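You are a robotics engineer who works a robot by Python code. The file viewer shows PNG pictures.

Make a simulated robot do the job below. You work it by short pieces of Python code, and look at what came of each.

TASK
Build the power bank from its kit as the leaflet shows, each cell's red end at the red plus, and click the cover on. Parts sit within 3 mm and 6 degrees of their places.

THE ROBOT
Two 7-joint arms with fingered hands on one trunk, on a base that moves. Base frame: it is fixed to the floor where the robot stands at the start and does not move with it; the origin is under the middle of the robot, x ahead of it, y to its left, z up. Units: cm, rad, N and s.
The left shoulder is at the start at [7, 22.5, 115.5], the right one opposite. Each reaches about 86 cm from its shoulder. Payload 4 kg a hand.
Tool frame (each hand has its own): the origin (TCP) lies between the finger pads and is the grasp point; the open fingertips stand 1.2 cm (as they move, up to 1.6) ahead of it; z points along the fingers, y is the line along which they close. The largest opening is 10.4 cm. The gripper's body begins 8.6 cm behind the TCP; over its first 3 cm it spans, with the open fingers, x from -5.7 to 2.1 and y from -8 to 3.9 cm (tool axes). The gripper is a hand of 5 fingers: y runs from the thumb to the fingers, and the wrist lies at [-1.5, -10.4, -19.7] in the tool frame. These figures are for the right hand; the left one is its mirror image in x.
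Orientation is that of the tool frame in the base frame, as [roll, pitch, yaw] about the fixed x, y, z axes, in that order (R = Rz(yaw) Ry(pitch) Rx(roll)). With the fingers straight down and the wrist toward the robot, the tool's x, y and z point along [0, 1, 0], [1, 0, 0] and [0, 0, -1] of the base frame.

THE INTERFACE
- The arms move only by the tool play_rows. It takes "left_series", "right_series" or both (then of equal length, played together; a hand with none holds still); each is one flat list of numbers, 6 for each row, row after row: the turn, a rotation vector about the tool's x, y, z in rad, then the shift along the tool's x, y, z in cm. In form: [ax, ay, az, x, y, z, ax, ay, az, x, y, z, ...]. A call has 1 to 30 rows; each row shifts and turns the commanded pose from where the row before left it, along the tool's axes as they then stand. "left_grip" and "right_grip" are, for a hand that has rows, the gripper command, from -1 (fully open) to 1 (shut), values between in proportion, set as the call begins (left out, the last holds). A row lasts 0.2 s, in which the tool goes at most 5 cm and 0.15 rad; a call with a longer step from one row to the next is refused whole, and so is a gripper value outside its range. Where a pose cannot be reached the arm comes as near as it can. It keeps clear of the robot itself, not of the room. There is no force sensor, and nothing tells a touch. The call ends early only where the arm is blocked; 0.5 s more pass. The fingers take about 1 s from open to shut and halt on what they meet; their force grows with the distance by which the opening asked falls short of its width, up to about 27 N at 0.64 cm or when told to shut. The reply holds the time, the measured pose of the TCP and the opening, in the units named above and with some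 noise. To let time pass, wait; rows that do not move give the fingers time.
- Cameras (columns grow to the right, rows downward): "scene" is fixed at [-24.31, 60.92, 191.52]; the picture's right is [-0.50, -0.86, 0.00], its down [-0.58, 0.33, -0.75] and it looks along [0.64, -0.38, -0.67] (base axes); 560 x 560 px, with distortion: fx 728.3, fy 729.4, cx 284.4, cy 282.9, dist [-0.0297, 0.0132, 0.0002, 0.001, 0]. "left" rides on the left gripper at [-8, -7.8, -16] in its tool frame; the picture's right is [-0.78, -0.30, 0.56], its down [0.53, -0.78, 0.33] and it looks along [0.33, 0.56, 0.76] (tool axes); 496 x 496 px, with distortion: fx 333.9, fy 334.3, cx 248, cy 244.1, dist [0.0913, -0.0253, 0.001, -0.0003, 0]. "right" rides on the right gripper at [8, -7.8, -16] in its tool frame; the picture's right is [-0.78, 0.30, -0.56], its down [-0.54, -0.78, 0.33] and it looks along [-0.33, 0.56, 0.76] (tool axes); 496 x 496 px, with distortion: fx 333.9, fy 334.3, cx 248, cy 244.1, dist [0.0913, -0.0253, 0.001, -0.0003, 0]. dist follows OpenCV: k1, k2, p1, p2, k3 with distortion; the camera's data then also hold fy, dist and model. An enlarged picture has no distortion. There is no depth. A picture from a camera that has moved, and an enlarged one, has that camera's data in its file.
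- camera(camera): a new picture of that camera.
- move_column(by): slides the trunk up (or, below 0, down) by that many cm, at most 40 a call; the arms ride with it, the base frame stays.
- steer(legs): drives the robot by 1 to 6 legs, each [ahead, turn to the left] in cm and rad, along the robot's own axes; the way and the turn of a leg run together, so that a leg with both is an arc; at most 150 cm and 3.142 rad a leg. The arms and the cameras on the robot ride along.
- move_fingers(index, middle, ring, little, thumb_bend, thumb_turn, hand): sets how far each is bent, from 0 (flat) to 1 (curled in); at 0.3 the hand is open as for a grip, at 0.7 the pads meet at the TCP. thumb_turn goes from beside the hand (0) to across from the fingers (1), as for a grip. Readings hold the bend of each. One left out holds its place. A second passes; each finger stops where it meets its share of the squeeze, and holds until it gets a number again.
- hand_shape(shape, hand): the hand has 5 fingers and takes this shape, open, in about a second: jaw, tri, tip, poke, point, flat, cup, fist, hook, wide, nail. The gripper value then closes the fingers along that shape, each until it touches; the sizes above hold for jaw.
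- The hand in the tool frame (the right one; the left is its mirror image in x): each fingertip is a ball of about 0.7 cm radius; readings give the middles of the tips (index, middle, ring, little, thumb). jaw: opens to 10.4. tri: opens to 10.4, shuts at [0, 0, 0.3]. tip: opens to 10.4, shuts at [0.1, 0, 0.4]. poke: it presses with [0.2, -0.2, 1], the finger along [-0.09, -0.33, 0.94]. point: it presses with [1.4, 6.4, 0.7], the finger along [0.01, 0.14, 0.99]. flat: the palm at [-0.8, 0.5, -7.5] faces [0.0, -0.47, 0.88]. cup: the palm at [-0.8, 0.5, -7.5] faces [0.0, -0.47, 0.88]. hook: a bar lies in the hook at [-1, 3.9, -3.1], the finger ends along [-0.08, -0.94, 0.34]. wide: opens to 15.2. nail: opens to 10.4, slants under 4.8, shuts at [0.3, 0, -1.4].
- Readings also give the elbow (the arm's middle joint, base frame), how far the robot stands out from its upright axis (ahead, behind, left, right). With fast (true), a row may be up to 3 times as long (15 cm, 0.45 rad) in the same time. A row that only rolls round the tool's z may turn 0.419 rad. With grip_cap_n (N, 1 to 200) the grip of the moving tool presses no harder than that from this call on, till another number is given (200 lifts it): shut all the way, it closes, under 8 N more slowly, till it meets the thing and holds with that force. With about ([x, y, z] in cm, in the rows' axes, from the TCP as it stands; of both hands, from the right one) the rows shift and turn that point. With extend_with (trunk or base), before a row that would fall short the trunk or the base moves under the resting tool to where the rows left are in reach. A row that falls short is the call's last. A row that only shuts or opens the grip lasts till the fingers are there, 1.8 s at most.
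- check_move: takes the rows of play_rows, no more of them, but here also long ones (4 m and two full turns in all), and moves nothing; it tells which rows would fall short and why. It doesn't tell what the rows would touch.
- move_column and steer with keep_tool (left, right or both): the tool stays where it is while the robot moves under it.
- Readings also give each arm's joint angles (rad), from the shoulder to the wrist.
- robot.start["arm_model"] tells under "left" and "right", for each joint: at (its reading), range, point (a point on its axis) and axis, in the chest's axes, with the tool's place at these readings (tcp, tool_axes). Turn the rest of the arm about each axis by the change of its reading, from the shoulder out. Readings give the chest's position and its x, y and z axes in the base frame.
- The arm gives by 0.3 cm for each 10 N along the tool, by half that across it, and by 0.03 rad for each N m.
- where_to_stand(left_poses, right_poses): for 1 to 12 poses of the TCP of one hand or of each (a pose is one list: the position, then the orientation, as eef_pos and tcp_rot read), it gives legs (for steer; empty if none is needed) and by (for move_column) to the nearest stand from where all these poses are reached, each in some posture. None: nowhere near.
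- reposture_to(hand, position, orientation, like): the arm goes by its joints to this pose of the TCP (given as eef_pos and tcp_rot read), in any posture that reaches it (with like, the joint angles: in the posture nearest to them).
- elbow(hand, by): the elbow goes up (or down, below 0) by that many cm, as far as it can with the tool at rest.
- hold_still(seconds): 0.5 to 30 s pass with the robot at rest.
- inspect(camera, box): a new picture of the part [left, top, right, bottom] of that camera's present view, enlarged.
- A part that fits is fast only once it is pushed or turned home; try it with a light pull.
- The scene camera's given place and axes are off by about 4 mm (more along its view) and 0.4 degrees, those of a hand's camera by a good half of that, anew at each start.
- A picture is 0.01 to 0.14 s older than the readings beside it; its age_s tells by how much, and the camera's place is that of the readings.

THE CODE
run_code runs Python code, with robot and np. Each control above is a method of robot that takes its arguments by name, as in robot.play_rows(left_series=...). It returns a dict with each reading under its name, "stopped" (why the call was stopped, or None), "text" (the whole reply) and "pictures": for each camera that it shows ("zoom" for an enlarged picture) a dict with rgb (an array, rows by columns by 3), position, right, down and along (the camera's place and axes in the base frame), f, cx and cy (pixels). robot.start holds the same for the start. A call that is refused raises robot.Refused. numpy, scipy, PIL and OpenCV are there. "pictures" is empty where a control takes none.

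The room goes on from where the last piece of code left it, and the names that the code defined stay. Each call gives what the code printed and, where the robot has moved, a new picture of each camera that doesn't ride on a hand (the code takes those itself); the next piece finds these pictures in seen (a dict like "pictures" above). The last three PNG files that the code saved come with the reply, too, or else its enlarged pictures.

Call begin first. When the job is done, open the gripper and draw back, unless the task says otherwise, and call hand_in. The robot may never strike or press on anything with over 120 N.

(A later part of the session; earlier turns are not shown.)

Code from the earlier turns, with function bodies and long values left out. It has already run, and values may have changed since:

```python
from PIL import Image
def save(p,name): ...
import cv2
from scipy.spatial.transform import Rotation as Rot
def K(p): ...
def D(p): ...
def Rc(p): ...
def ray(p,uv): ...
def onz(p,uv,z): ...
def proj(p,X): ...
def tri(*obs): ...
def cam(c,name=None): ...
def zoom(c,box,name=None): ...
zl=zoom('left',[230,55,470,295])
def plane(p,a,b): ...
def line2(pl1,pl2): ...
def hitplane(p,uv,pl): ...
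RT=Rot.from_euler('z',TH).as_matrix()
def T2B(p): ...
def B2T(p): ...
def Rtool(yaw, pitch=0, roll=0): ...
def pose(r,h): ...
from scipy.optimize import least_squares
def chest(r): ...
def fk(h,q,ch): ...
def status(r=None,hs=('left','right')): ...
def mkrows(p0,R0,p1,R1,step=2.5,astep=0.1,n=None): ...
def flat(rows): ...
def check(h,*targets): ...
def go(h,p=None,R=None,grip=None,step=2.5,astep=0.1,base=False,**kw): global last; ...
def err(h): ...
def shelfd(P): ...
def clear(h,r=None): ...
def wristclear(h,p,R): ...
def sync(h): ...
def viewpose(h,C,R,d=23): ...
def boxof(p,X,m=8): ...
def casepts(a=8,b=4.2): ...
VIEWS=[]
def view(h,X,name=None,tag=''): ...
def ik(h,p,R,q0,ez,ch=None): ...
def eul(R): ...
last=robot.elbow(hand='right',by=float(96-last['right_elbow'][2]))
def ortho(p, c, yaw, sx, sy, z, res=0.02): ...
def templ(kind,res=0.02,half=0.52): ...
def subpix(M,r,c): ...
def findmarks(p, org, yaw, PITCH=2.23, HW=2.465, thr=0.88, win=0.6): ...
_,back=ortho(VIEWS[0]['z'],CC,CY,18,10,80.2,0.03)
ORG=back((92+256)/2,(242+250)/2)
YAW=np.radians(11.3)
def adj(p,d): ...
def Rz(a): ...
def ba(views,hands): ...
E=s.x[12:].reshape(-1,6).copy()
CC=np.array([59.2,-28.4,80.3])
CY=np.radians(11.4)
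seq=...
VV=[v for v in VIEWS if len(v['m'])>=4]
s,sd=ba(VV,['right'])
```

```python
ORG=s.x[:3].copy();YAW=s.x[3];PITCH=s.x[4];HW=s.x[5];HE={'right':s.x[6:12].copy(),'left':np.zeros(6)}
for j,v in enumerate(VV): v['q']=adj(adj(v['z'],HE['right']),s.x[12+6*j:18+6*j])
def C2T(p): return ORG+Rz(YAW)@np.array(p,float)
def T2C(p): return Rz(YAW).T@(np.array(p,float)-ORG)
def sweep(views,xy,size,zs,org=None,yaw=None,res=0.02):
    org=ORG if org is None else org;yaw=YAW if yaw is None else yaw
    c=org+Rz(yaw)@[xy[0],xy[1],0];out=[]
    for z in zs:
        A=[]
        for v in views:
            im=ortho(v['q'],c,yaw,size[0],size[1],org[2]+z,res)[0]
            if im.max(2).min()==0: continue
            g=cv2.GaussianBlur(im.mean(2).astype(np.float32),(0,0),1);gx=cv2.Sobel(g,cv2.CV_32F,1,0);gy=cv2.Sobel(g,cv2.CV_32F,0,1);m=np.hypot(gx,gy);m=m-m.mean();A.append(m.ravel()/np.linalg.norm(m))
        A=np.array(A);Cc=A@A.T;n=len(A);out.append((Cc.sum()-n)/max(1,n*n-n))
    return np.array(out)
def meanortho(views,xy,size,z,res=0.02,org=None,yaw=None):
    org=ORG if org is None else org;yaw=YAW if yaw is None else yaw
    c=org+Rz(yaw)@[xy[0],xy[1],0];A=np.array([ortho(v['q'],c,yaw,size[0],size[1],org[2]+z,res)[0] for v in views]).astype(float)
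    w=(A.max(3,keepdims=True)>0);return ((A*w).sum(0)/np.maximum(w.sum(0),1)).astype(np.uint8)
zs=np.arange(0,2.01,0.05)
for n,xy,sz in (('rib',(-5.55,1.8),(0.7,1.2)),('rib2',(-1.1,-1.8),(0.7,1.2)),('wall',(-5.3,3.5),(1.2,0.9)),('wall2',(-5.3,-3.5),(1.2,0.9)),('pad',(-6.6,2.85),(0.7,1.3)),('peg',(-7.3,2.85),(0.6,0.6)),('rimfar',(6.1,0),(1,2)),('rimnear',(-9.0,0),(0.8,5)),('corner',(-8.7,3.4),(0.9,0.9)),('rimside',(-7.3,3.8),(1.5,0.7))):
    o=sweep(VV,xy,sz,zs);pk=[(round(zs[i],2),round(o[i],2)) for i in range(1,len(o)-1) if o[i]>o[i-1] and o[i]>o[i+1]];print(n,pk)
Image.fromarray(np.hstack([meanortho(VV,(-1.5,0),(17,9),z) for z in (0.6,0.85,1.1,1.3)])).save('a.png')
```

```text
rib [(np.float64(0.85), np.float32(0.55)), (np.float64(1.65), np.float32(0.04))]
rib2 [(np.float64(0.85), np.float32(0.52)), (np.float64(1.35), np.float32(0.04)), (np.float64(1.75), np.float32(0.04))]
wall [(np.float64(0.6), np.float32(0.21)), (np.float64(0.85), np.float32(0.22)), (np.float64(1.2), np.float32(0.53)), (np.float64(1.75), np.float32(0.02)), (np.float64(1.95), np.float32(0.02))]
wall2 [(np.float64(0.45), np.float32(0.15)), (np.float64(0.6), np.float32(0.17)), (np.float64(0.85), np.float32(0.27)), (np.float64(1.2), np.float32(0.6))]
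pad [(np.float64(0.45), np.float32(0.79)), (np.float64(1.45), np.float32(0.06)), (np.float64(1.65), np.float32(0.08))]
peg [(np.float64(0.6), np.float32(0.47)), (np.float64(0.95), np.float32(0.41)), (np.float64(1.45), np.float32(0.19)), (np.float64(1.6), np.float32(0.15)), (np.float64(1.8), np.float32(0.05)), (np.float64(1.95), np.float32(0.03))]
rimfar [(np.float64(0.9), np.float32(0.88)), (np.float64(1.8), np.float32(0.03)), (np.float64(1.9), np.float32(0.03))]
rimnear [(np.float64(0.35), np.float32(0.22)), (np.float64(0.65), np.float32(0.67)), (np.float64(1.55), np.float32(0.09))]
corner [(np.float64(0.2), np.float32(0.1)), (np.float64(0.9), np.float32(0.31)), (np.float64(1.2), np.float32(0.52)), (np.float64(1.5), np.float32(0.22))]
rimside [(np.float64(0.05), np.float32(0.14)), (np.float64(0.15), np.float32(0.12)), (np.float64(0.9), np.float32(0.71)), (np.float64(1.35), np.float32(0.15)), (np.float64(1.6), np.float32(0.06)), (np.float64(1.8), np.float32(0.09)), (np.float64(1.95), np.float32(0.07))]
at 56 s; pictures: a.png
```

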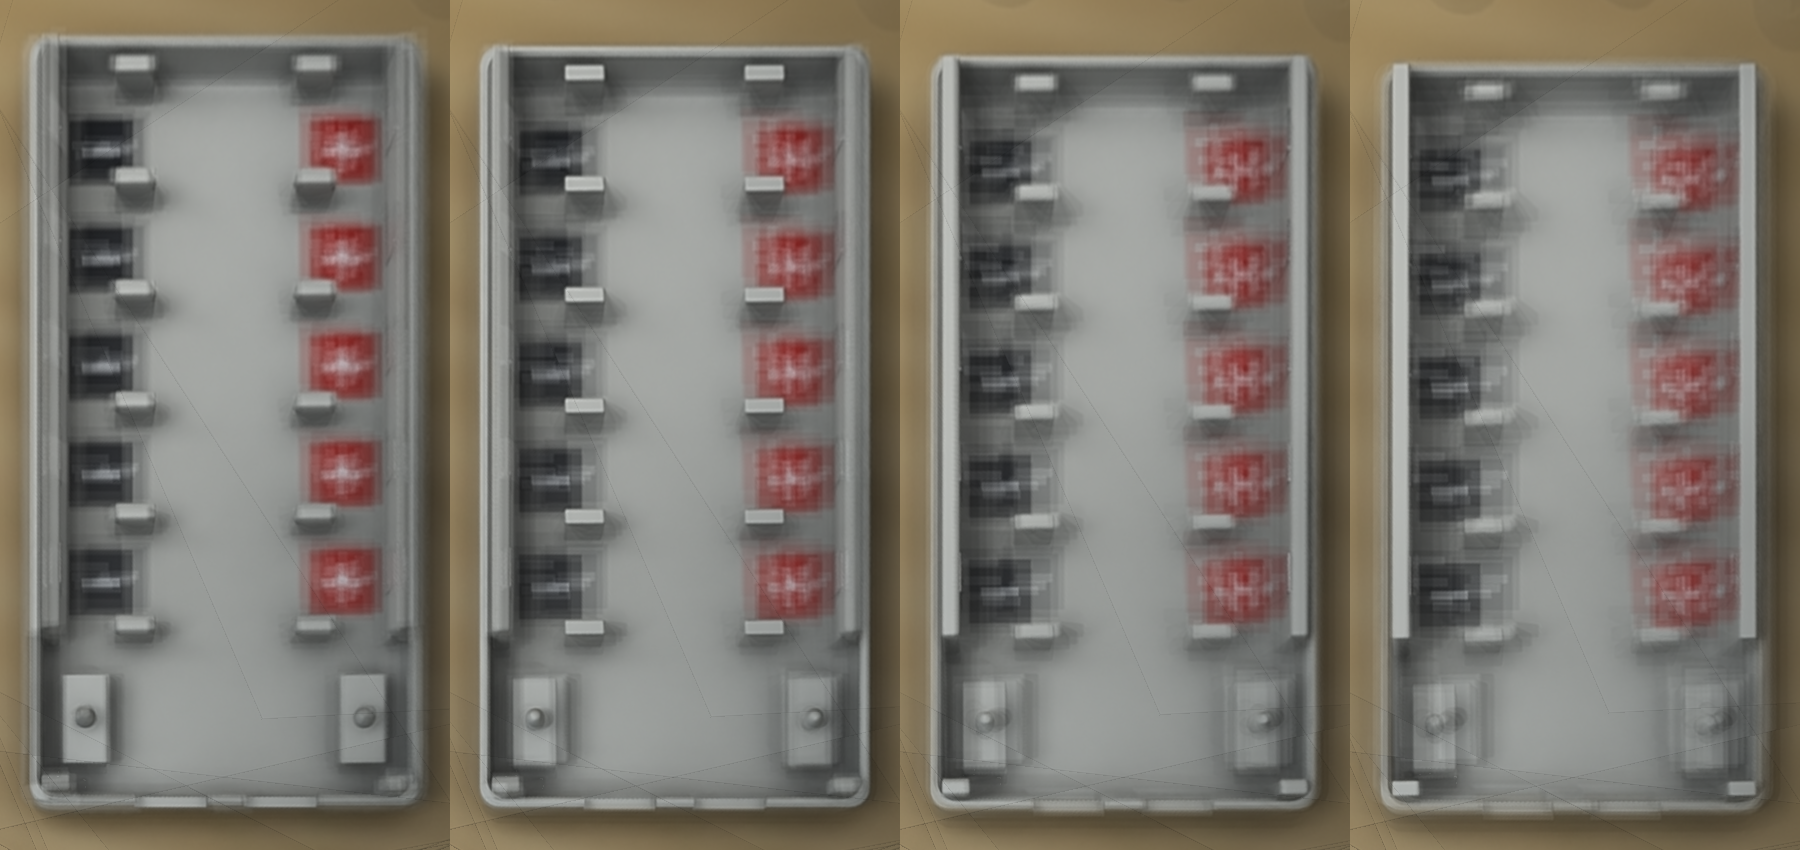

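```python
t=([50,-52,96],Rtool(0));print(check('right',t),wristclear('right',*t))
go('right',*t);status(hs=['right'])
BC=B2T(onz(zl,(170,355),80.4));print(BC)
t1=([54,20,87],Rtool(0));t=viewpose('left',BC,Rtool(0),24);print(t[0],wristclear('left',*t),check('left',t1,t))
go('left',*t1);go('left',*t);status(hs=['left']);print(clear('left'))
def cube(c,a,b,h=1): return [np.array(c)+[x,y,z] for x in(-a,a) for y in(-b,b) for z in(0,h)]
view('left',cube(BC,3.5,3.5),'a.png','board');save(VIEWS[-1]['p'],'b.png')
```

```text
every row is in reach
right fingertips at the last pose, as now bent (base frame): [[71.3, -25.8, 95.7], [72.1, -27.3, 95.6], [72.7, -28.8, 95.9], [73.1, -30.3, 97.8], [60.8, -30.9, 95.8]] (array([ 39.6, -53.5, 115.7]), 12.200000000000006)
right tcp [ 49.988 -51.76   95.87 ] yaw 0.5 z [-0.004, 0.007, -1.0] w 10.39 wrist [ 39.483 -53.505 115.663] elbow [  9.221 -56.054 122.181] q [0.628, 2.098, -0.733, 2.098, 1.806, -0.702, 0.204]
base [11.09, -0.15, 0.392] chest [ 10.254  -4.354 108.79 ] stopped None t 58.5
[63.312  1.321 80.4  ]
[60.12   8.529 85.736] (array([ 49.72 ,  10.029, 105.436]), 4.864502350757431) every row is in reach
left fingertips at the last pose, as now bent (base frame): [[57.8, 32.7, 85.3], [57.2, 34.3, 85.2], [56.6, 35.9, 85.6], [55.8, 37.2, 87.5], [46.8, 28.7, 85.4]]
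left tcp [59.996  8.755 85.64 ] yaw -0.1 z [-0.002, -0.001, -1.0] w 10.38 wrist [ 49.532  10.116 105.544] elbow [37.901 32.37  87.258] q [0.71, 0.487, -0.677, 2.173, 0.436, -1.876, 0.857]
base [11.09, -0.15, 0.392] chest [ 10.233  -4.378 108.79 ] stopped None t 61.9
4.9
at 62 s; pictures: scene, a.png, b.png
```

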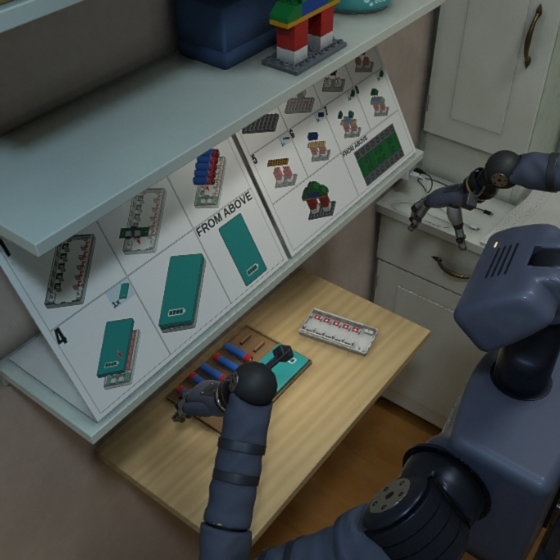

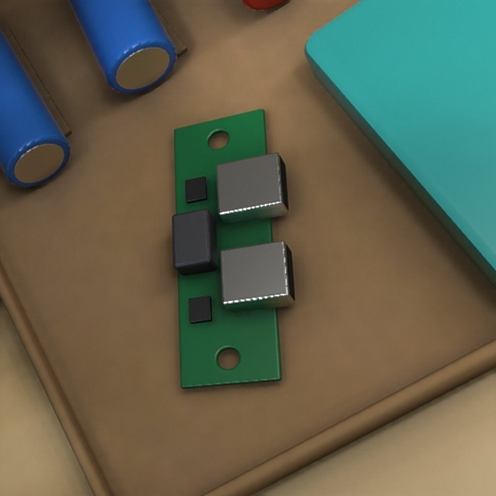

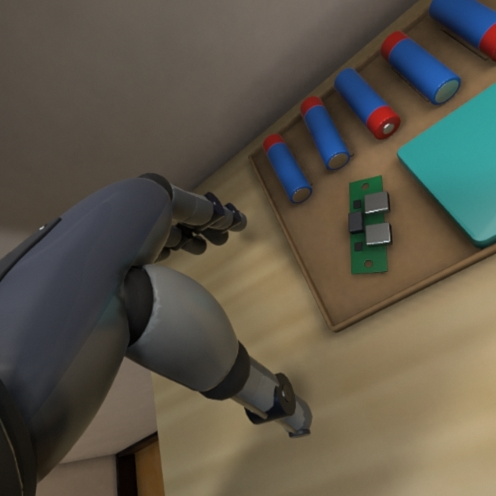

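```python
last=robot.elbow(hand='left',by=float(96-last['left_elbow'][2]));status(hs=['left'])
def tour(h,seq,names=()):
    names=list(names)
    for t,X,tag in seq:
        w,c=wristclear(h,*t);ck=check(h,t).split('\n')[0]
        if c<2 or not ck.startswith('every'): print('skip',t[0],c,ck);continue
        go(h,*t);status(hs=[h]);print(clear(h))
        view(h,X,None,tag)
        if clear(h)<2 or last[h+'_elbow'][2]<86.5: print('halt');break
BC=np.array([63.3,1.3,80.3])
seq=[(viewpose('left',BC,Rtool(-40),24),cube(BC,3.5,3.5),'board'),(viewpose('left',BC,Rtool(-80),24),cube(BC,3.5,3.5),'board'),
     (([72,-4,85.7],Rtool(-80)),cube([72,-6,80.3],4,10),'cells')]
n0=len(VIEWS);tour('left',seq[:2])
Image.fromarray(np.hstack([v['z']['rgb'] for v in VIEWS[n0:]])).save('a.png');Image.fromarray(np.hstack([v['p']['rgb'] for v in VIEWS[n0:]])).save('b.png')
```

```text
left tcp [60.013  8.77  85.67 ] yaw -0.1 z [0.003, 0.001, -1.0] w 10.38 wrist [ 49.544  10.109 105.493] elbow [40.276 38.294 96.293] q [1.035, 0.714, -1.075, 2.173, 0.675, -1.679, 1.178]
base [11.09, -0.15, 0.392] chest [ 10.248  -4.395 108.78 ] stopped None t 62.9
left tcp [65.538  8.995 85.67 ] yaw -40.2 z [0.004, -0.006, -1.0] w 10.38 wrist [ 58.496  16.946 105.286] elbow [39.497 40.508 98.303] q [1.087, 0.796, -1.049, 1.871, 1.129, -1.187, 0.269]
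base [11.09, -0.15, 0.392] chest [ 10.387  -4.269 108.72 ] stopped None t 64.9
2.7
left tcp [69.793  5.459 85.51 ] yaw -80.2 z [-0.004, -0.003, -1.0] w 10.38 wrist [ 69.712  16.217 105.319] elbow [44.89  33.693 98.734] q [1.185, 0.543, -1.026, 1.354, 1.593, -1.319, -0.726]
base [11.09, -0.15, 0.392] chest [ 10.411  -4.29  108.72 ] stopped None t 66.8
2.7
at 67 s; pictures: scene, a.png, b.png
```

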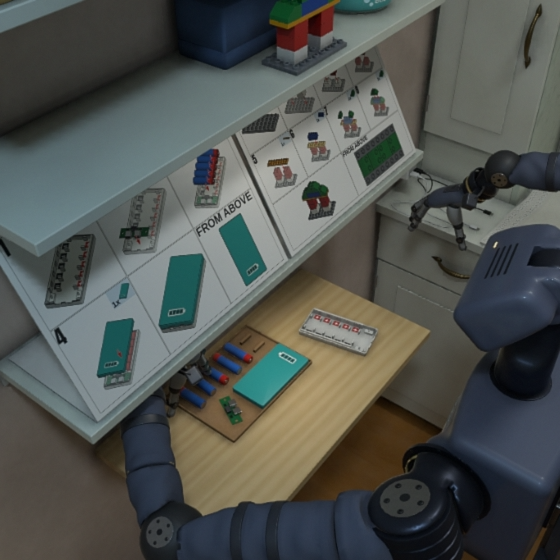

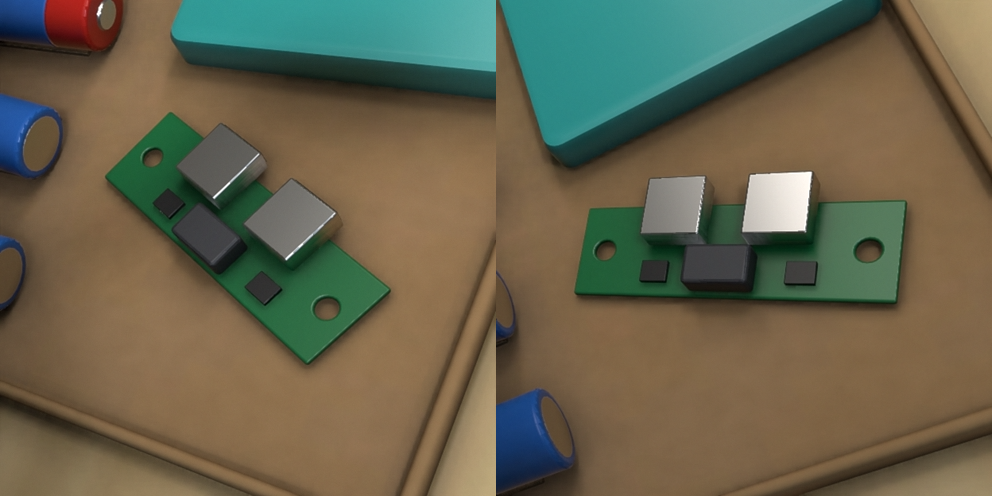

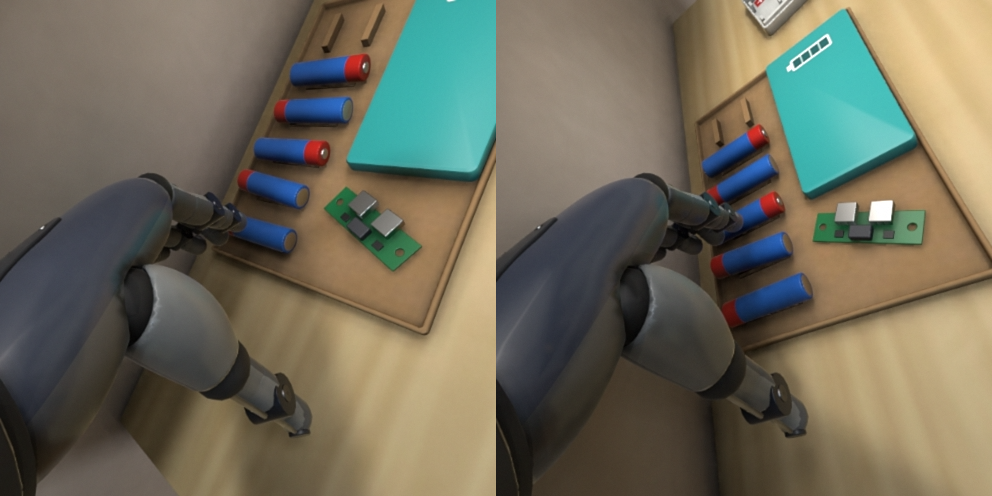

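```python
go('left',[64,4,85.7],Rtool(-50))
n0=len(VIEWS)
seq=[(([66,-2,85.7],Rtool(-20)),cube([72,-7,80.3],4,6),'cells'),(([61,-5,85.7],Rtool(-10)),cube([62.6,-11,80.5],5,9),'cover'),
 (([60,-12,85.7],Rtool(-50)),casepts(),'case'),(viewpose('left',CC,Rtool(-70),24),casepts(),'case'),(viewpose('left',CC,Rtool(-35),24),casepts(),'case'),(viewpose('left',CC,Rtool(0),24),casepts(),'case'),(viewpose('left',CC,Rtool(14),24),casepts(),'case')]
tour('left',seq)
Image.fromarray(np.hstack([v['z']['rgb'] for v in VIEWS[n0:n0+4]])).save('a.png');Image.fromarray(np.hstack([v['z']['rgb'] for v in VIEWS[n0+3:]])).save('b.png')
for v in VIEWS[n0:]:
    if v['tag']=='case': v['m']=findmarks(v['z'],ORG,YAW);print(len(v['m']))
```

```text
left tcp [66.033 -2.105 85.52 ] yaw -19.8 z [0.002, 0.001, -1.0] w 10.38 wrist [ 56.587   2.726 105.239] elbow [45.572 30.472 96.651] q [1.148, 0.443, -1.152, 1.827, 0.744, -1.454, 0.859]
base [11.09, -0.15, 0.392] chest [ 10.249  -4.417 108.44 ] stopped None t 70.2
2.8
left tcp [61.003 -5.215 85.58 ] yaw -10.0 z [0.005, 0.002, -1.0] w 10.38 wrist [ 50.708  -1.931 105.161] elbow [46.335 27.34  95.723] q [1.134, 0.344, -1.208, 1.957, 0.621, -1.681, 1.164]
base [11.09, -0.15, 0.392] chest [ 10.236  -4.423 108.46 ] stopped None t 71.2
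4.4
left tcp [ 60.043 -11.914  85.63 ] yaw -50.0 z [0.004, 0.005, -1.0] w 10.38 wrist [ 54.522  -3.16  105.389] elbow [47.432 25.895 96.996] q [1.176, 0.297, -1.22, 1.805, 0.923, -1.304, 0.517]
base [11.09, -0.15, 0.392] chest [ 10.46   -4.354 108.69 ] stopped None t 73.1
2.7
left tcp [ 64.955 -23.106  85.54 ] yaw -69.9 z [0.002, 0.0, -1.0] w 10.38 wrist [ 62.699 -12.82  105.245] elbow [49.024 14.569 99.979] q [1.278, -0.047, -1.246, 1.206, 1.201, -1.122, -0.058]
base [11.09, -0.15, 0.392] chest [ 10.326  -4.363 108.85 ] stopped None t 74.7
2.8
left tcp [ 60.763 -20.767  85.58 ] yaw -34.8 z [0.004, -0.0, -1.0] w 10.38 wrist [ 52.995 -13.682 105.246] elbow [ 49.459  16.776 100.272] q [1.306, 0.023, -1.384, 1.587, 0.791, -1.346, 0.923]
base [11.09, -0.15, 0.392] chest [ 10.432  -4.396 108.54 ] stopped None t 76.6
3.3
left tcp [ 56.114 -21.229  85.6  ] yaw -0.1 z [-0.002, 0.0, -1.0] w 10.38 wrist [ 45.707 -19.834 105.278] elbow [ 49.506  10.98  104.312] q [1.438, -0.152, -1.555, 1.606, 0.803, -1.714, 1.693]
base [11.09, -0.15, 0.392] chest [ 10.442  -4.422 108.54 ] stopped None t 78.5
4.9
left tcp [ 54.25  -22.368  85.56 ] yaw 14.1 z [-0.002, -0.004, -1.0] w 10.38 wrist [ 43.868 -23.413 105.249] elbow [ 48.544   7.295 105.493] q [1.477, -0.271, -1.592, 1.511, 0.887, -1.84, 1.951]
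base [11.09, -0.15, 0.392] chest [ 10.409  -4.321 108.44 ] stopped None t 79.6
4.7
5
5
9
7
7
at 80 s; pictures: scene, a.png, b.png
```

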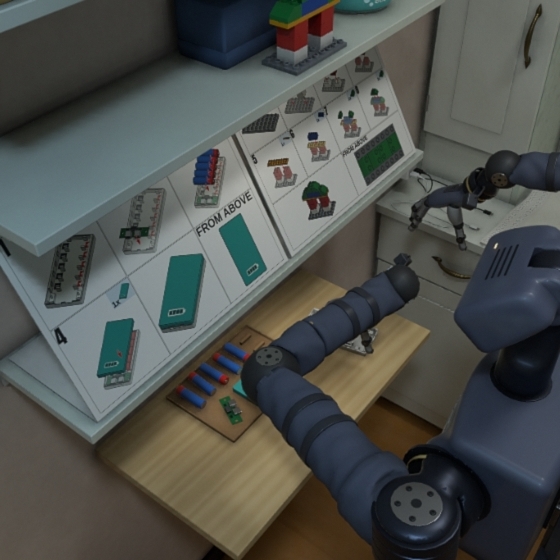

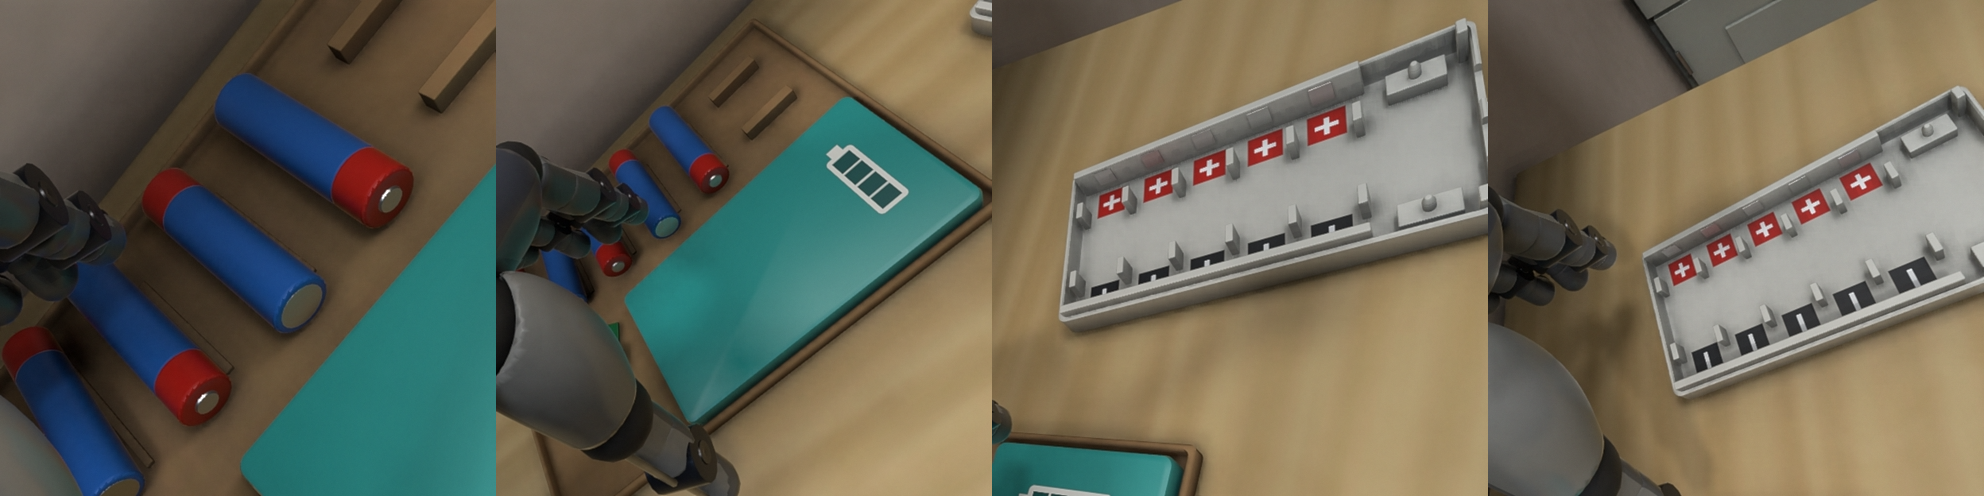

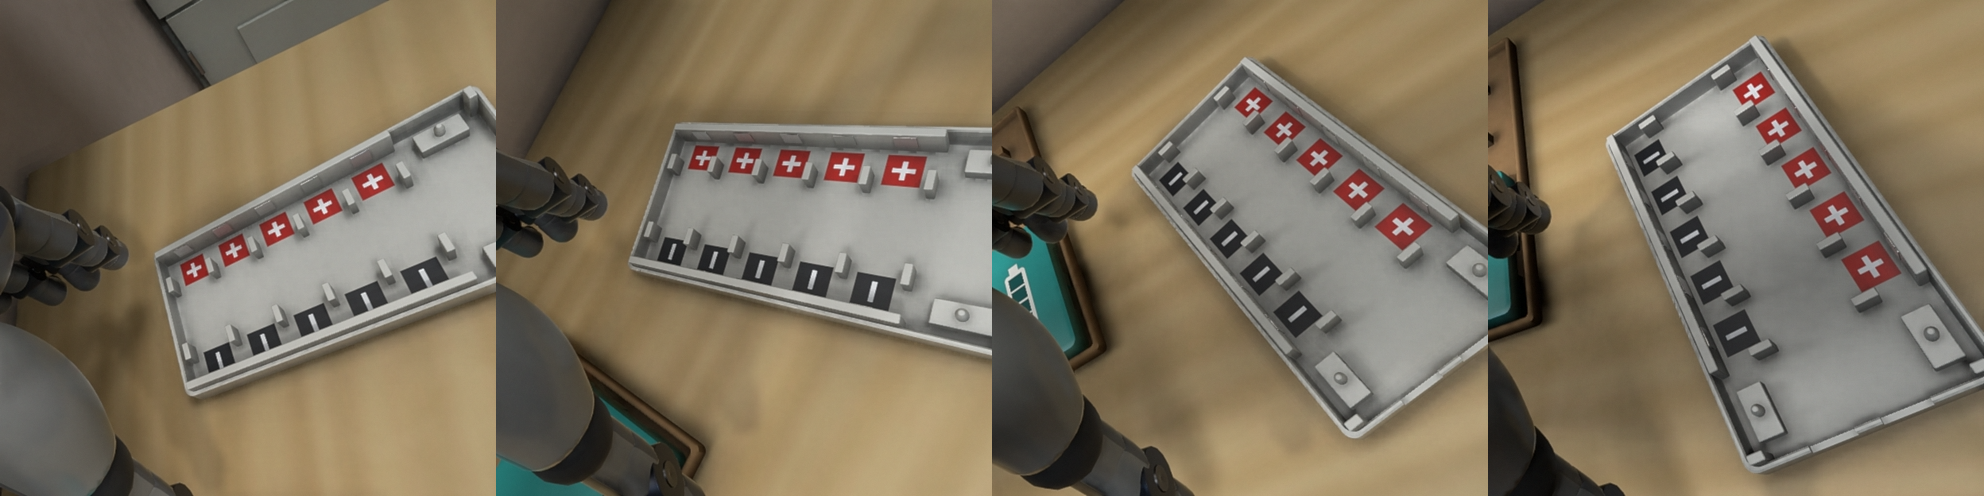

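```python
n0=len(VIEWS)
seq=[(([55,-26,85.6],Rtool(0)),casepts(),'case'),(([52,-20,88],Rtool(-10,-15,0)),casepts(),'case'),(([49,-18,93],Rtool(-10,0,0)),casepts(),'case'),(([46,-16,101],Rtool(-15,5,0)),casepts(),'case'),(([48,-14,90],Rtool(-20,0,-15)),casepts(),'case')]
tour('left',seq)
for v in VIEWS[n0:]:
    if v['tag']=='case': v['m']=findmarks(v['z'],ORG,YAW);print(len(v['m']))
VV=[v for v in VIEWS if len(v.get('m',()))>=4]
s,sd=ba(VV,['right','left'])
print(s.x[:6],np.degrees(s.x[3]),sd[:6])
for k in (6,12): print(s.x[k:k+3],np.degrees(s.x[k+3:k+6]),sd[k:k+3],np.degrees(sd[k+3:k+6]))
print(2*s.cost,len(s.fun)-len(s.x))
E=s.x[18:].reshape(-1,6).copy();E[:,3:]=np.degrees(E[:,3:]);print(E.std(0))
ORG=s.x[:3].copy();YAW=s.x[3];PITCH=s.x[4];HW=s.x[5];HE={'right':s.x[6:12].copy(),'left':s.x[12:18].copy()}
for v in VIEWS: v['q']=adj(v['z'],HE[v['h']]);v['qp']=adj(v['p'],HE[v['h']])
for j,v in enumerate(VV): v['q']=adj(v['q'],s.x[18+6*j:24+6*j]);v['qp']=adj(v['qp'],s.x[18+6*j:24+6*j])
```

```text
left tcp [ 55.058 -26.034  85.61 ] yaw -0.1 z [0.005, -0.0, -1.0] w 10.38 wrist [ 44.619 -24.565 105.307] elbow [ 48.232   6.281 105.934] q [1.491, -0.304, -1.6, 1.443, 0.853, -1.667, 1.724]
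base [11.09, -0.15, 0.392] chest [ 10.435  -4.311 108.44 ] stopped None t 80.8
4.6
left tcp [ 51.97  -20.124  87.74 ] yaw -9.9 z [0.255, -0.047, -0.966] w 10.38 wrist [ 37.304 -16.134 104.062] elbow [ 49.904  12.167 106.347] q [1.511, -0.115, -1.672, 1.93, 0.609, -1.77, 1.82]
base [11.09, -0.15, 0.392] chest [ 10.39   -4.444 108.48 ] stopped None t 82.1
3.1
left tcp [ 48.927 -17.887  92.72 ] yaw -9.9 z [-0.0, -0.004, -1.0] w 10.38 wrist [ 38.835 -14.716 112.402] elbow [ 50.128  14.203 111.389] q [1.656, -0.054, -1.504, 1.946, 1.037, -1.747, 1.768]
base [11.09, -0.15, 0.392] chest [ 10.378  -4.395 108.45 ] stopped None t 83.2
0.7
halt
7
4
7
[ 60.165 -28.11   80.293   0.198   2.22    2.458] 11.338531297818403 [0.037 0.036 0.131 0.002 0.007 0.008]
[-0.136 -0.339  0.008] [-0.086  0.244 -0.178] [0.081 0.064 0.099] [0.105 0.087 0.115]
[0.127 0.233 0.13 ] [ 0.108 -0.127 -0.057] [0.088 0.075 0.101] [0.116 0.105 0.121]
60.506055226451004 270
[0.036 0.058 0.055 0.047 0.029 0.046]
at 83 s; pictures: scene, 180_zoom.png, 184_zoom.png, 188_zoom.png
```

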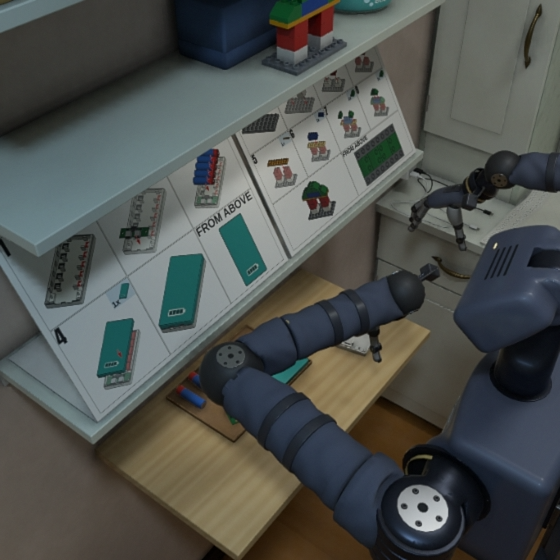

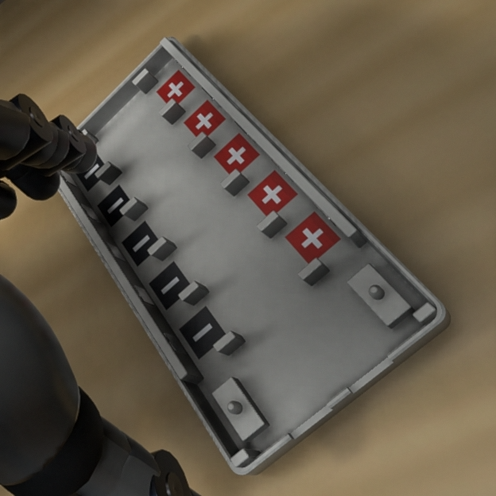

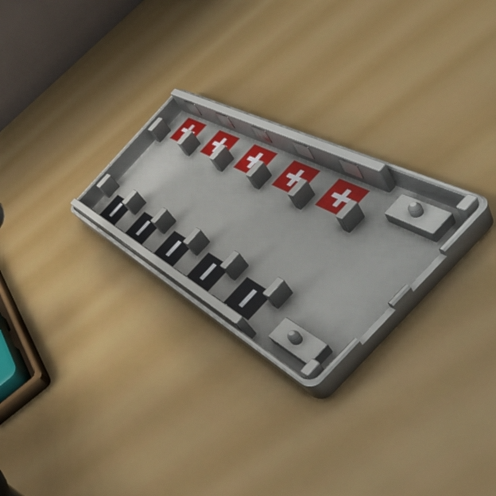

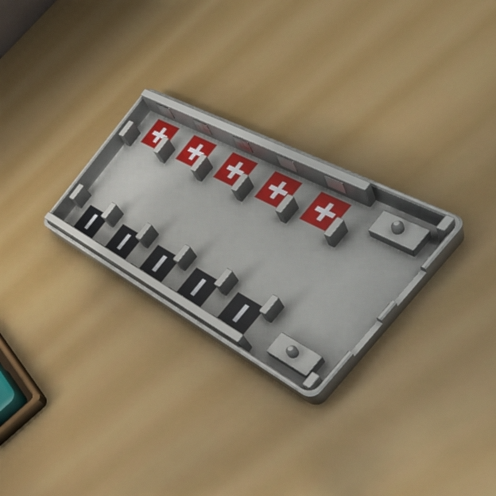

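```python
go('left',[51,-14,87],Rtool(-20));last=robot.elbow(hand='left',by=float(96-last['left_elbow'][2]));status(hs=['left']);print(clear('left'))
BV=[v for v in VIEWS if v['tag']=='board']
zs=np.arange(-0.4,1.5,0.05)
o0=np.array([63.3,1.3,80.3])
Image.fromarray(np.hstack([ortho(v['q'],o0,np.radians(68),5,9,80.35,0.015)[0] for v in BV])).save('a.png')
TV=[v for v in VIEWS if v['tag'] in('board','cells','cover')]
Image.fromarray(np.vstack([np.hstack([ortho(v['qp'],[67.5,-5],0,22,28,81.2,0.045)[0] for v in TV[i:i+2]]) for i in (0,2)])).save('b.png')
```

```text
left tcp [ 51.105 -14.028  86.98 ] yaw -19.7 z [-0.001, 0.0, -1.0] w 10.38 wrist [ 41.715  -9.157 106.76 ] elbow [47.955 19.362 96.146] q [1.171, 0.101, -1.307, 2.054, 0.634, -1.824, 1.295]
base [11.09, -0.15, 0.392] chest [ 10.277  -4.429 108.5  ] stopped None t 85.3
10.5
at 85 s; pictures: scene, a.png, b.png
```

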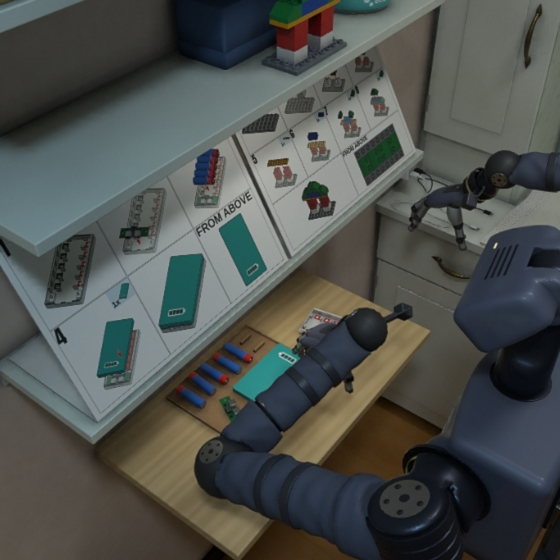

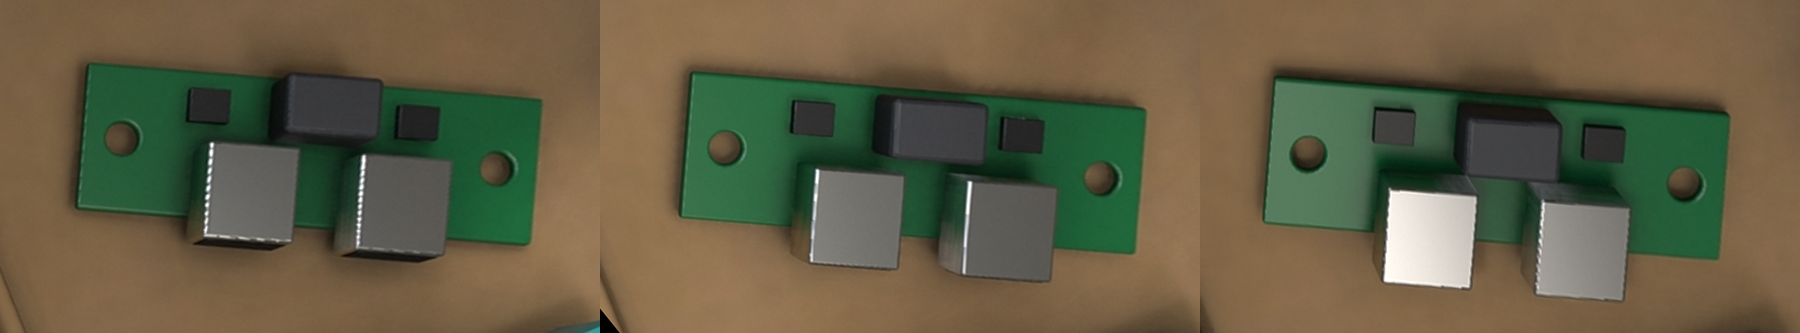

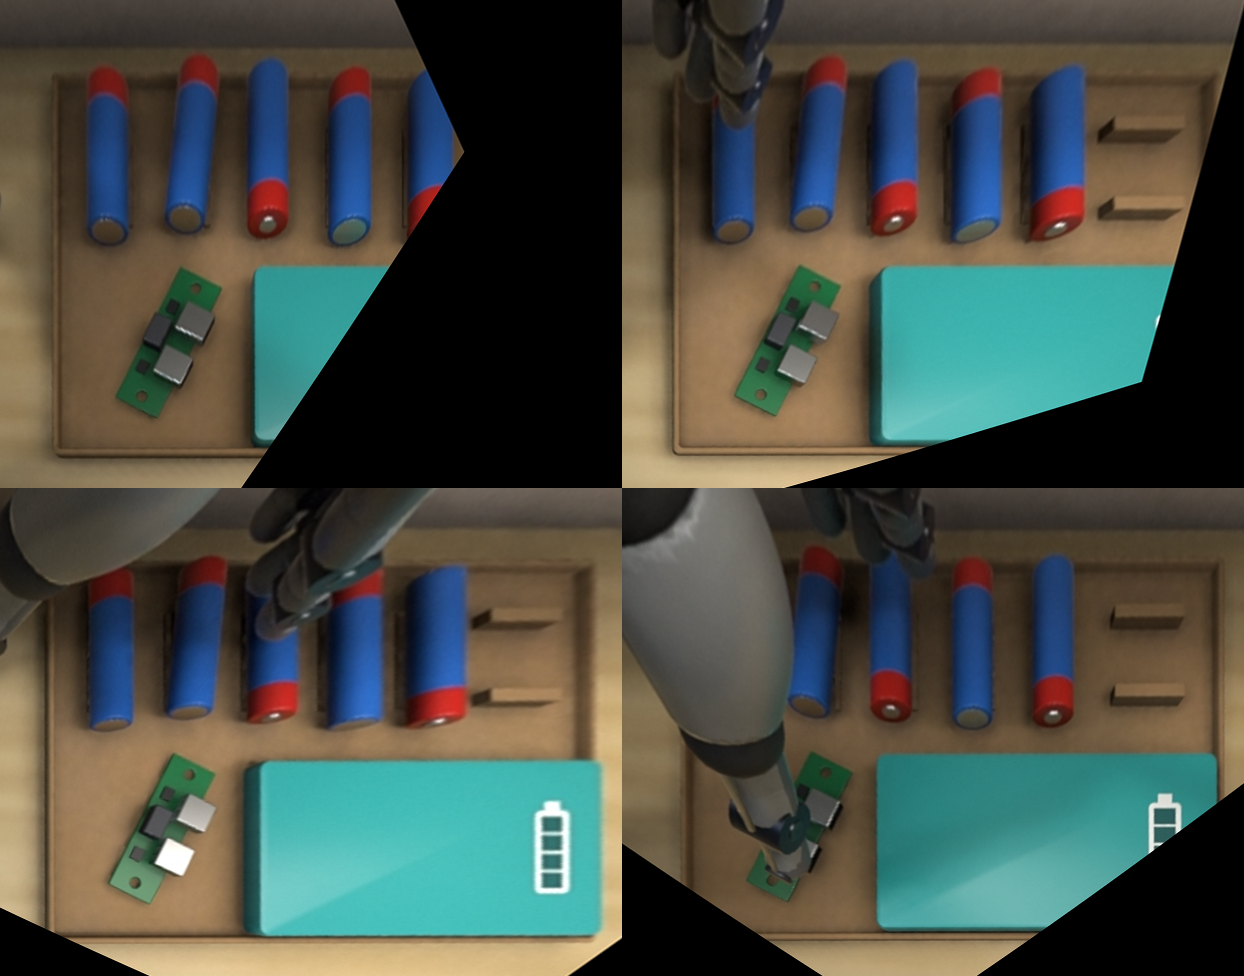

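```python
def opix(v,col,row,c,yaw,sx,sy,z,res):
    nx,ny=int(sx/res),int(sy/res);x=(nx/2-0.5-row)*res;y=(ny/2-0.5-col)*res
    P=np.array([c[0],c[1],z])+Rz(yaw)@[x,y,0];return proj(v,T2B(P))[0]
def tb(pts):
    X,e=tri(*[(v['q'],opix(v['q'],c-600*i,r,o0,np.radians(68),5,9,80.35,0.015)) for i,(v,(c,r)) in enumerate(zip(BV,pts))]);return B2T(X),e
hl=tb([(122,138),(726,147),(1308,153)]);hr=tb([(498,168),(1102,178),(1685,184)]);print(hl,hr)
BO=(hl[0]+hr[0])/2;d=hl[0]-hr[0];BY=np.arctan2(d[1],d[0])-np.pi/2;print(BO,np.degrees(BY),np.linalg.norm(d))
for n,pts in dict(c1=[(88,63),(692,72),(1274,77)],c2=[(542,99),(1146,108),(1729,114)],c3=[(77,208),(680,215),(1263,223)],c4=[(530,244),(1135,253),(1719,259)],
   pLback=[(210,141),(818,167),(1389,187)],pLbackin=[(300,148),(905,175),(1477,193)],pLfront=[(203,237),(811,264),(1383,283)],pRback=[(362,153),(970,180),(1541,199)],pRfront=[(444,255),(1051,281),(1623,301)],ind=[(333,105),(938,130),(1511,150)],chip=[(210,105),(814,118),(1394,125)]).items():
    X,e=tb(pts);print(n,Rz(BY).T@(X-BO),e)
for sh in('tip','nail'):
    last=robot.hand_shape(shape=sh,hand='right');print(sh,last['right_width'],last['right_fingertips'],last['right_bend'])
    for g in (0.1,0.35,0.5,0.65):
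        last=robot.play_rows(right_series=[0]*6,right_grip=g);print(g,last['right_width'],last['right_fingertips'],last['right_bend'])
        if g==0.5: zoom('right',[190,180,340,330],sh+'.png')
```

```text
(array([60.786,  2.685, 80.796]), array([0.043, 0.069, 0.102])) (array([65.736,  0.198, 80.802]), array([0.032, 0.058, 0.083]))
[63.261  1.442 80.799] 63.32666100874422 5.539120203974219
c1 [ 1.061  3.352 -0.023] [0.042 0.071 0.106]
c2 [ 1.071 -3.345 -0.021] [0.034 0.059 0.085]
c3 [-1.069  3.347 -0.012] [0.051 0.064 0.096]
c4 [-1.065 -3.36  -0.026] [0.025 0.059 0.072]
pLback [-0.117  1.724  0.664] [0.034 0.08  0.096]
pLbackin [-0.118  0.457  0.646] [0.044 0.063 0.103]
pLfront [-1.489  1.705  0.659] [0.027 0.076 0.089]
pRback [-0.117 -0.442  0.664] [0.029 0.077 0.094]
pRfront [-1.463 -1.72   0.658] [0.034 0.068 0.087]
ind [0.54  0.029 0.633] [0.044 0.06  0.092]
chip [0.548 1.57  0.111] [0.042 0.068 0.106]
tip 10.3 [[0.1, 5.76, 0.27], [-0.95, -0.36, -4.66], [-2.48, -0.69, -5.17], [-3.66, -0.81, -5.54], [-0.02, -5.85, 0.19]] [0.31, 0.92, 0.93, 0.92, 0.3, 0.97]
0.1 4.73 [[0.09, 2.99, 0.44], [-0.91, -0.4, -4.66], [-2.46, -0.7, -5.48], [-3.73, -0.76, -6.13], [-0.04, -3.06, 0.34]] [0.52, 0.93, 0.95, 0.96, 0.51, 1.0]
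0.35 3.0 [[0.09, 2.32, 0.38], [-0.91, -0.4, -4.66], [-2.46, -0.7, -5.48], [-3.6, -0.8, -6.14], [-0.07, -2.43, 0.27]] [0.57, 0.93, 0.95, 0.96, 0.58, 1.0]
0.5 2.44 [[0.0, 1.97, 0.39], [-0.91, -0.4, -4.66], [-2.52, -0.63, -5.61], [-3.6, -0.8, -6.14], [0.02, -2.09, 0.3]] [0.59, 0.93, 0.95, 0.96, 0.6, 1.0]
0.65 1.71 [[-0.02, 1.49, 0.38], [-0.91, -0.4, -4.66], [-2.49, -0.71, -5.51], [-3.67, -0.75, -6.05], [0.01, -1.74, 0.32]] [0.63, 0.93, 0.95, 0.96, 0.63, 1.0]
nail 9.16 [[-0.03, 5.7, 0.17], [-0.91, -0.4, -4.66], [-2.49, -0.71, -5.51], [-3.67, -0.75, -6.05], [0.07, -5.79, 0.26]] [0.32, 0.93, 0.95, 0.96, 0.33, 0.99]
0.1 4.66 [[0.08, 3.13, -1.36], [-0.91, -0.4, -4.66], [-2.49, -0.74, -5.56], [-3.65, -0.81, -6.29], [0.06, -3.15, -1.38]] [0.6, 0.93, 0.95, 0.96, 0.39, 1.0]
0.35 3.17 [[0.19, 2.16, -1.53], [-0.85, -0.34, -4.78], [-2.54, -0.72, -5.66], [-3.65, -0.81, -6.29], [0.18, -2.32, -1.45]] [0.71, 0.93, 0.95, 0.96, 0.5, 1.0]
0.5 2.47 [[0.36, 1.84, -1.44], [-0.85, -0.34, -4.78], [-2.39, -0.63, -5.47], [-3.71, -0.77, -6.14], [0.23, -1.91, -1.55]] [0.72, 0.93, 0.95, 0.96, 0.5, 1.0]
0.65 1.7 [[0.28, 1.56, -1.45], [-0.9, -0.41, -4.65], [-2.47, -0.69, -5.52], [-3.58, -0.82, -6.24], [0.29, -1.64, -1.61]] [0.73, 0.93, 0.95, 0.96, 0.5, 1.0]
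at 96 s; pictures: scene, tip.png, nail.png
```

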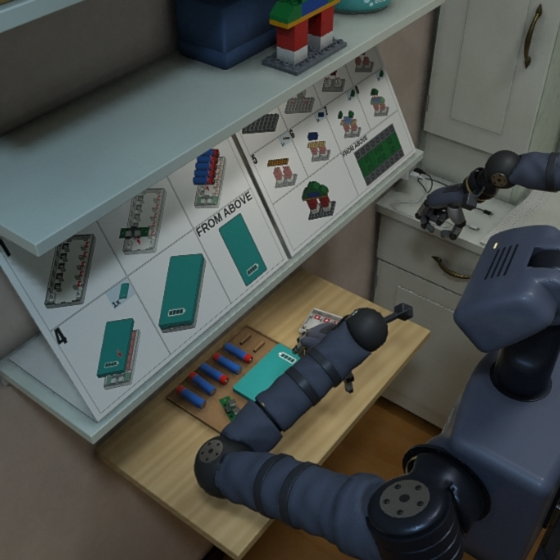

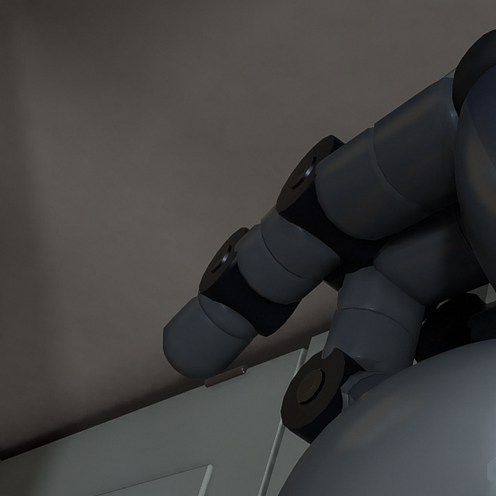

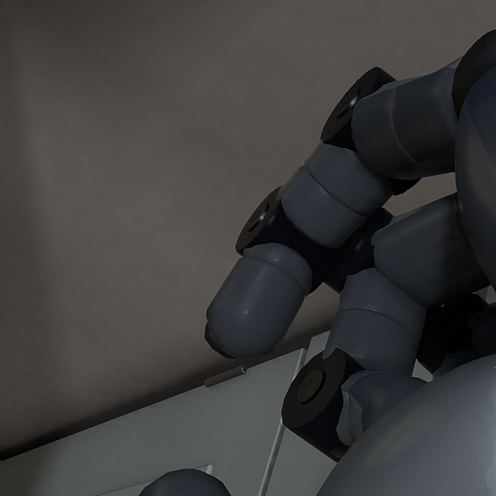

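```python
def obspose(h,camp,yaw,pitch,roll=0):
    R=Rtool(yaw,pitch,roll);s=1 if h=='right' else -1
    return np.array(camp,float)-RT.T@R@np.array([8*s,-7.8,-16]),R
last=robot.hand_shape(shape='fist',hand='left');print(last['left_fingertips'])
t1=([56,4,87.5],Rtool(-25,-15));t=obspose('left',(39,14,93),-27,-45);print(t[0],wristclear('left',*t),check('left',t1,t))
go('left',*t1);status(hs=['left']);go('left',*t);status(hs=['left']);print(clear('left'))
BO=np.array([63.33,1.42,80.65])
view('left',cube(BO,3.5,3.5),'a.png','board');save(VIEWS[-1]['p'],'b.png')
```

```text
[[-0.6, -0.51, -5.64], [1.01, -0.73, -5.29], [2.34, -1.09, -5.71], [3.68, -1.01, -6.14], [-2.08, 1.92, -1.96]]
[57.627 13.488 87.202] (array([39.344, 24.487, 93.778]), 20.470703787811477) every row is in reach
left fingertips at the last pose, as now bent (base frame): [[43.6, 34.3, 90.7], [43.8, 35.9, 90.3], [43.3, 37.4, 90.5], [43.2, 38.7, 90.7], [47.9, 32.5, 89.9]]
left tcp [55.884  4.004 87.52 ] yaw -24.8 z [0.235, -0.105, -0.966] w 9.6 wrist [ 42.646  11.552 103.864] elbow [37.983 41.762 98.338] q [1.082, 0.859, -1.243, 2.414, 0.532, -1.304, 1.079]
base [11.09, -0.15, 0.392] chest [ 10.266  -4.403 108.55 ] stopped None t 99.3
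left tcp [57.488 13.306 87.24 ] yaw -26.9 z [0.63, -0.321, -0.707] w 9.6 wrist [39.112 24.194 93.763] elbow [ 22.732  49.694 100.573] q [0.483, 1.33, -1.038, 2.398, -0.581, -0.583, 1.698]
base [11.09, -0.15, 0.392] chest [ 10.266  -4.403 108.55 ] stopped None t 101.0
20.6
at 101 s; pictures: scene, a.png, b.png
```

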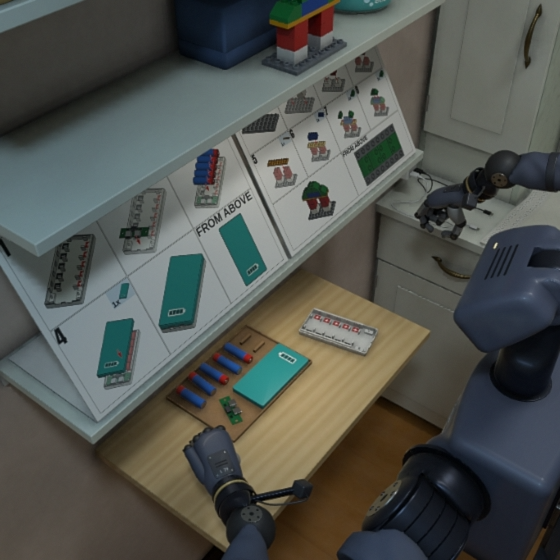

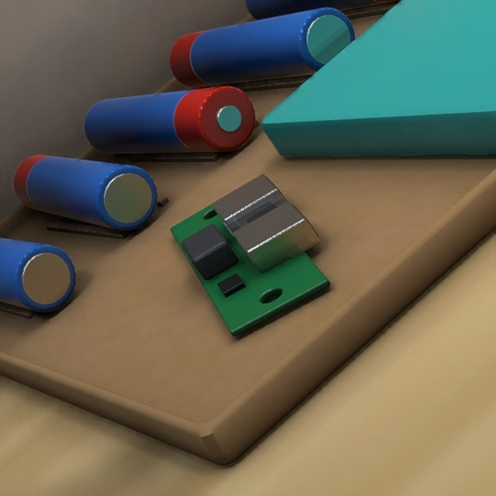

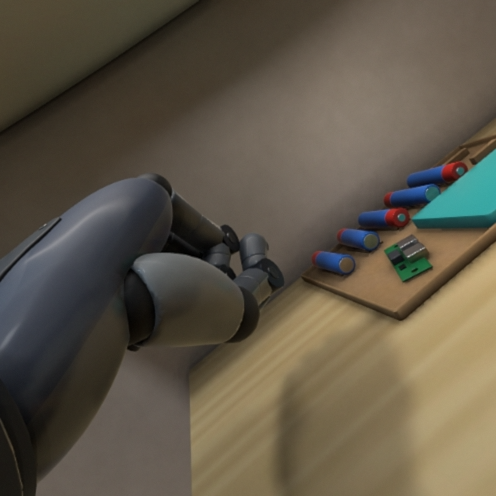

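```python
def gval(w): return 1-2*w/10.4
last=robot.hand_shape(shape='tip',hand='right')
go('right',[52,-42,86],Rtool(0),grip=gval(3.3));go('right',[57,-30,85.5],Rtool(10));status(hs=['right'])
last=robot.elbow(hand='right',by=float(96-last['right_elbow'][2]));status(hs=['right'])
go('right',[61,-14,85],Rtool(40));status(hs=['right']);print(clear('right'))
G=BO+Rz(BY)@[-0.17,0,0.95];print(G)
t=(G+[0,0,2.5],Rtool(np.degrees(BY)));print(check('right',t))
go('right',*t);status(hs=['right']);print(clear('right'),err('right'),last['right_fingertips'])
view('right',cube(BO,3,3,4),'a.png','board');view('left',cube(BO,3,3,5),'b.png','x');
```

```text
right tcp [ 57.014 -29.963  85.37 ] yaw 10.2 z [-0.002, 0.002, -1.0] w 3.24 wrist [ 46.92  -33.274 105.174] elbow [ 27.505 -55.682  95.912] q [0.583, 1.087, -0.55, 2.274, 0.89, -1.401, 0.71]
base [11.09, -0.15, 0.392] chest [ 10.279  -4.397 108.55 ] stopped None t 105.4
right tcp [ 57.008 -29.95   85.61 ] yaw 10.2 z [-0.002, 0.002, -1.0] w 3.24 wrist [ 46.913 -33.351 105.287] elbow [ 27.492 -55.732  95.975] q [0.585, 1.089, -0.548, 2.274, 0.892, -1.401, 0.71]
base [11.09, -0.15, 0.392] chest [ 10.272  -4.416 108.55 ] stopped None t 106.0
right tcp [ 60.969 -13.743  84.94 ] yaw 40.5 z [-0.002, -0.005, -1.0] w 3.24 wrist [ 53.889 -21.609 104.763] elbow [ 38.647 -45.281  91.644] q [0.848, 0.635, -0.805, 2.028, 0.927, -1.429, 0.319]
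base [11.09, -0.15, 0.392] chest [ 10.298  -4.275 108.73 ] stopped None t 107.8
3.4
[63.254  1.268 81.6  ]
every row is in reach
right fingertips at the last pose, as now bent (base frame): [[57.7, 27.9, 83.7], [58.5, 25.2, 88.8], [60.0, 24.8, 89.6], [61.1, 24.6, 90.3], [57.4, 23.2, 83.8]]
right tcp [62.998  1.343 83.96 ] yaw 63.8 z [-0.004, -0.001, -1.0] w 3.24 wrist [ 59.676  -8.576 104.044] elbow [ 45.094 -33.336  92.252] q [1.002, 0.246, -0.962, 1.646, 1.012, -1.354, -0.016]
base [11.09, -0.15, 0.392] chest [ 10.272  -4.286 108.73 ] stopped None t 109.7
4.0 (array([-0.256,  0.075, -0.14 ]), array([-0.056,  0.22 ,  0.445])) [[-0.01, 2.33, 0.43], [-0.9, -0.41, -4.65], [-2.47, -0.69, -5.52], [-3.58, -0.82, -6.22], [0.02, -2.37, 0.29]]
at 110 s; pictures: scene, a.png, b.png
```

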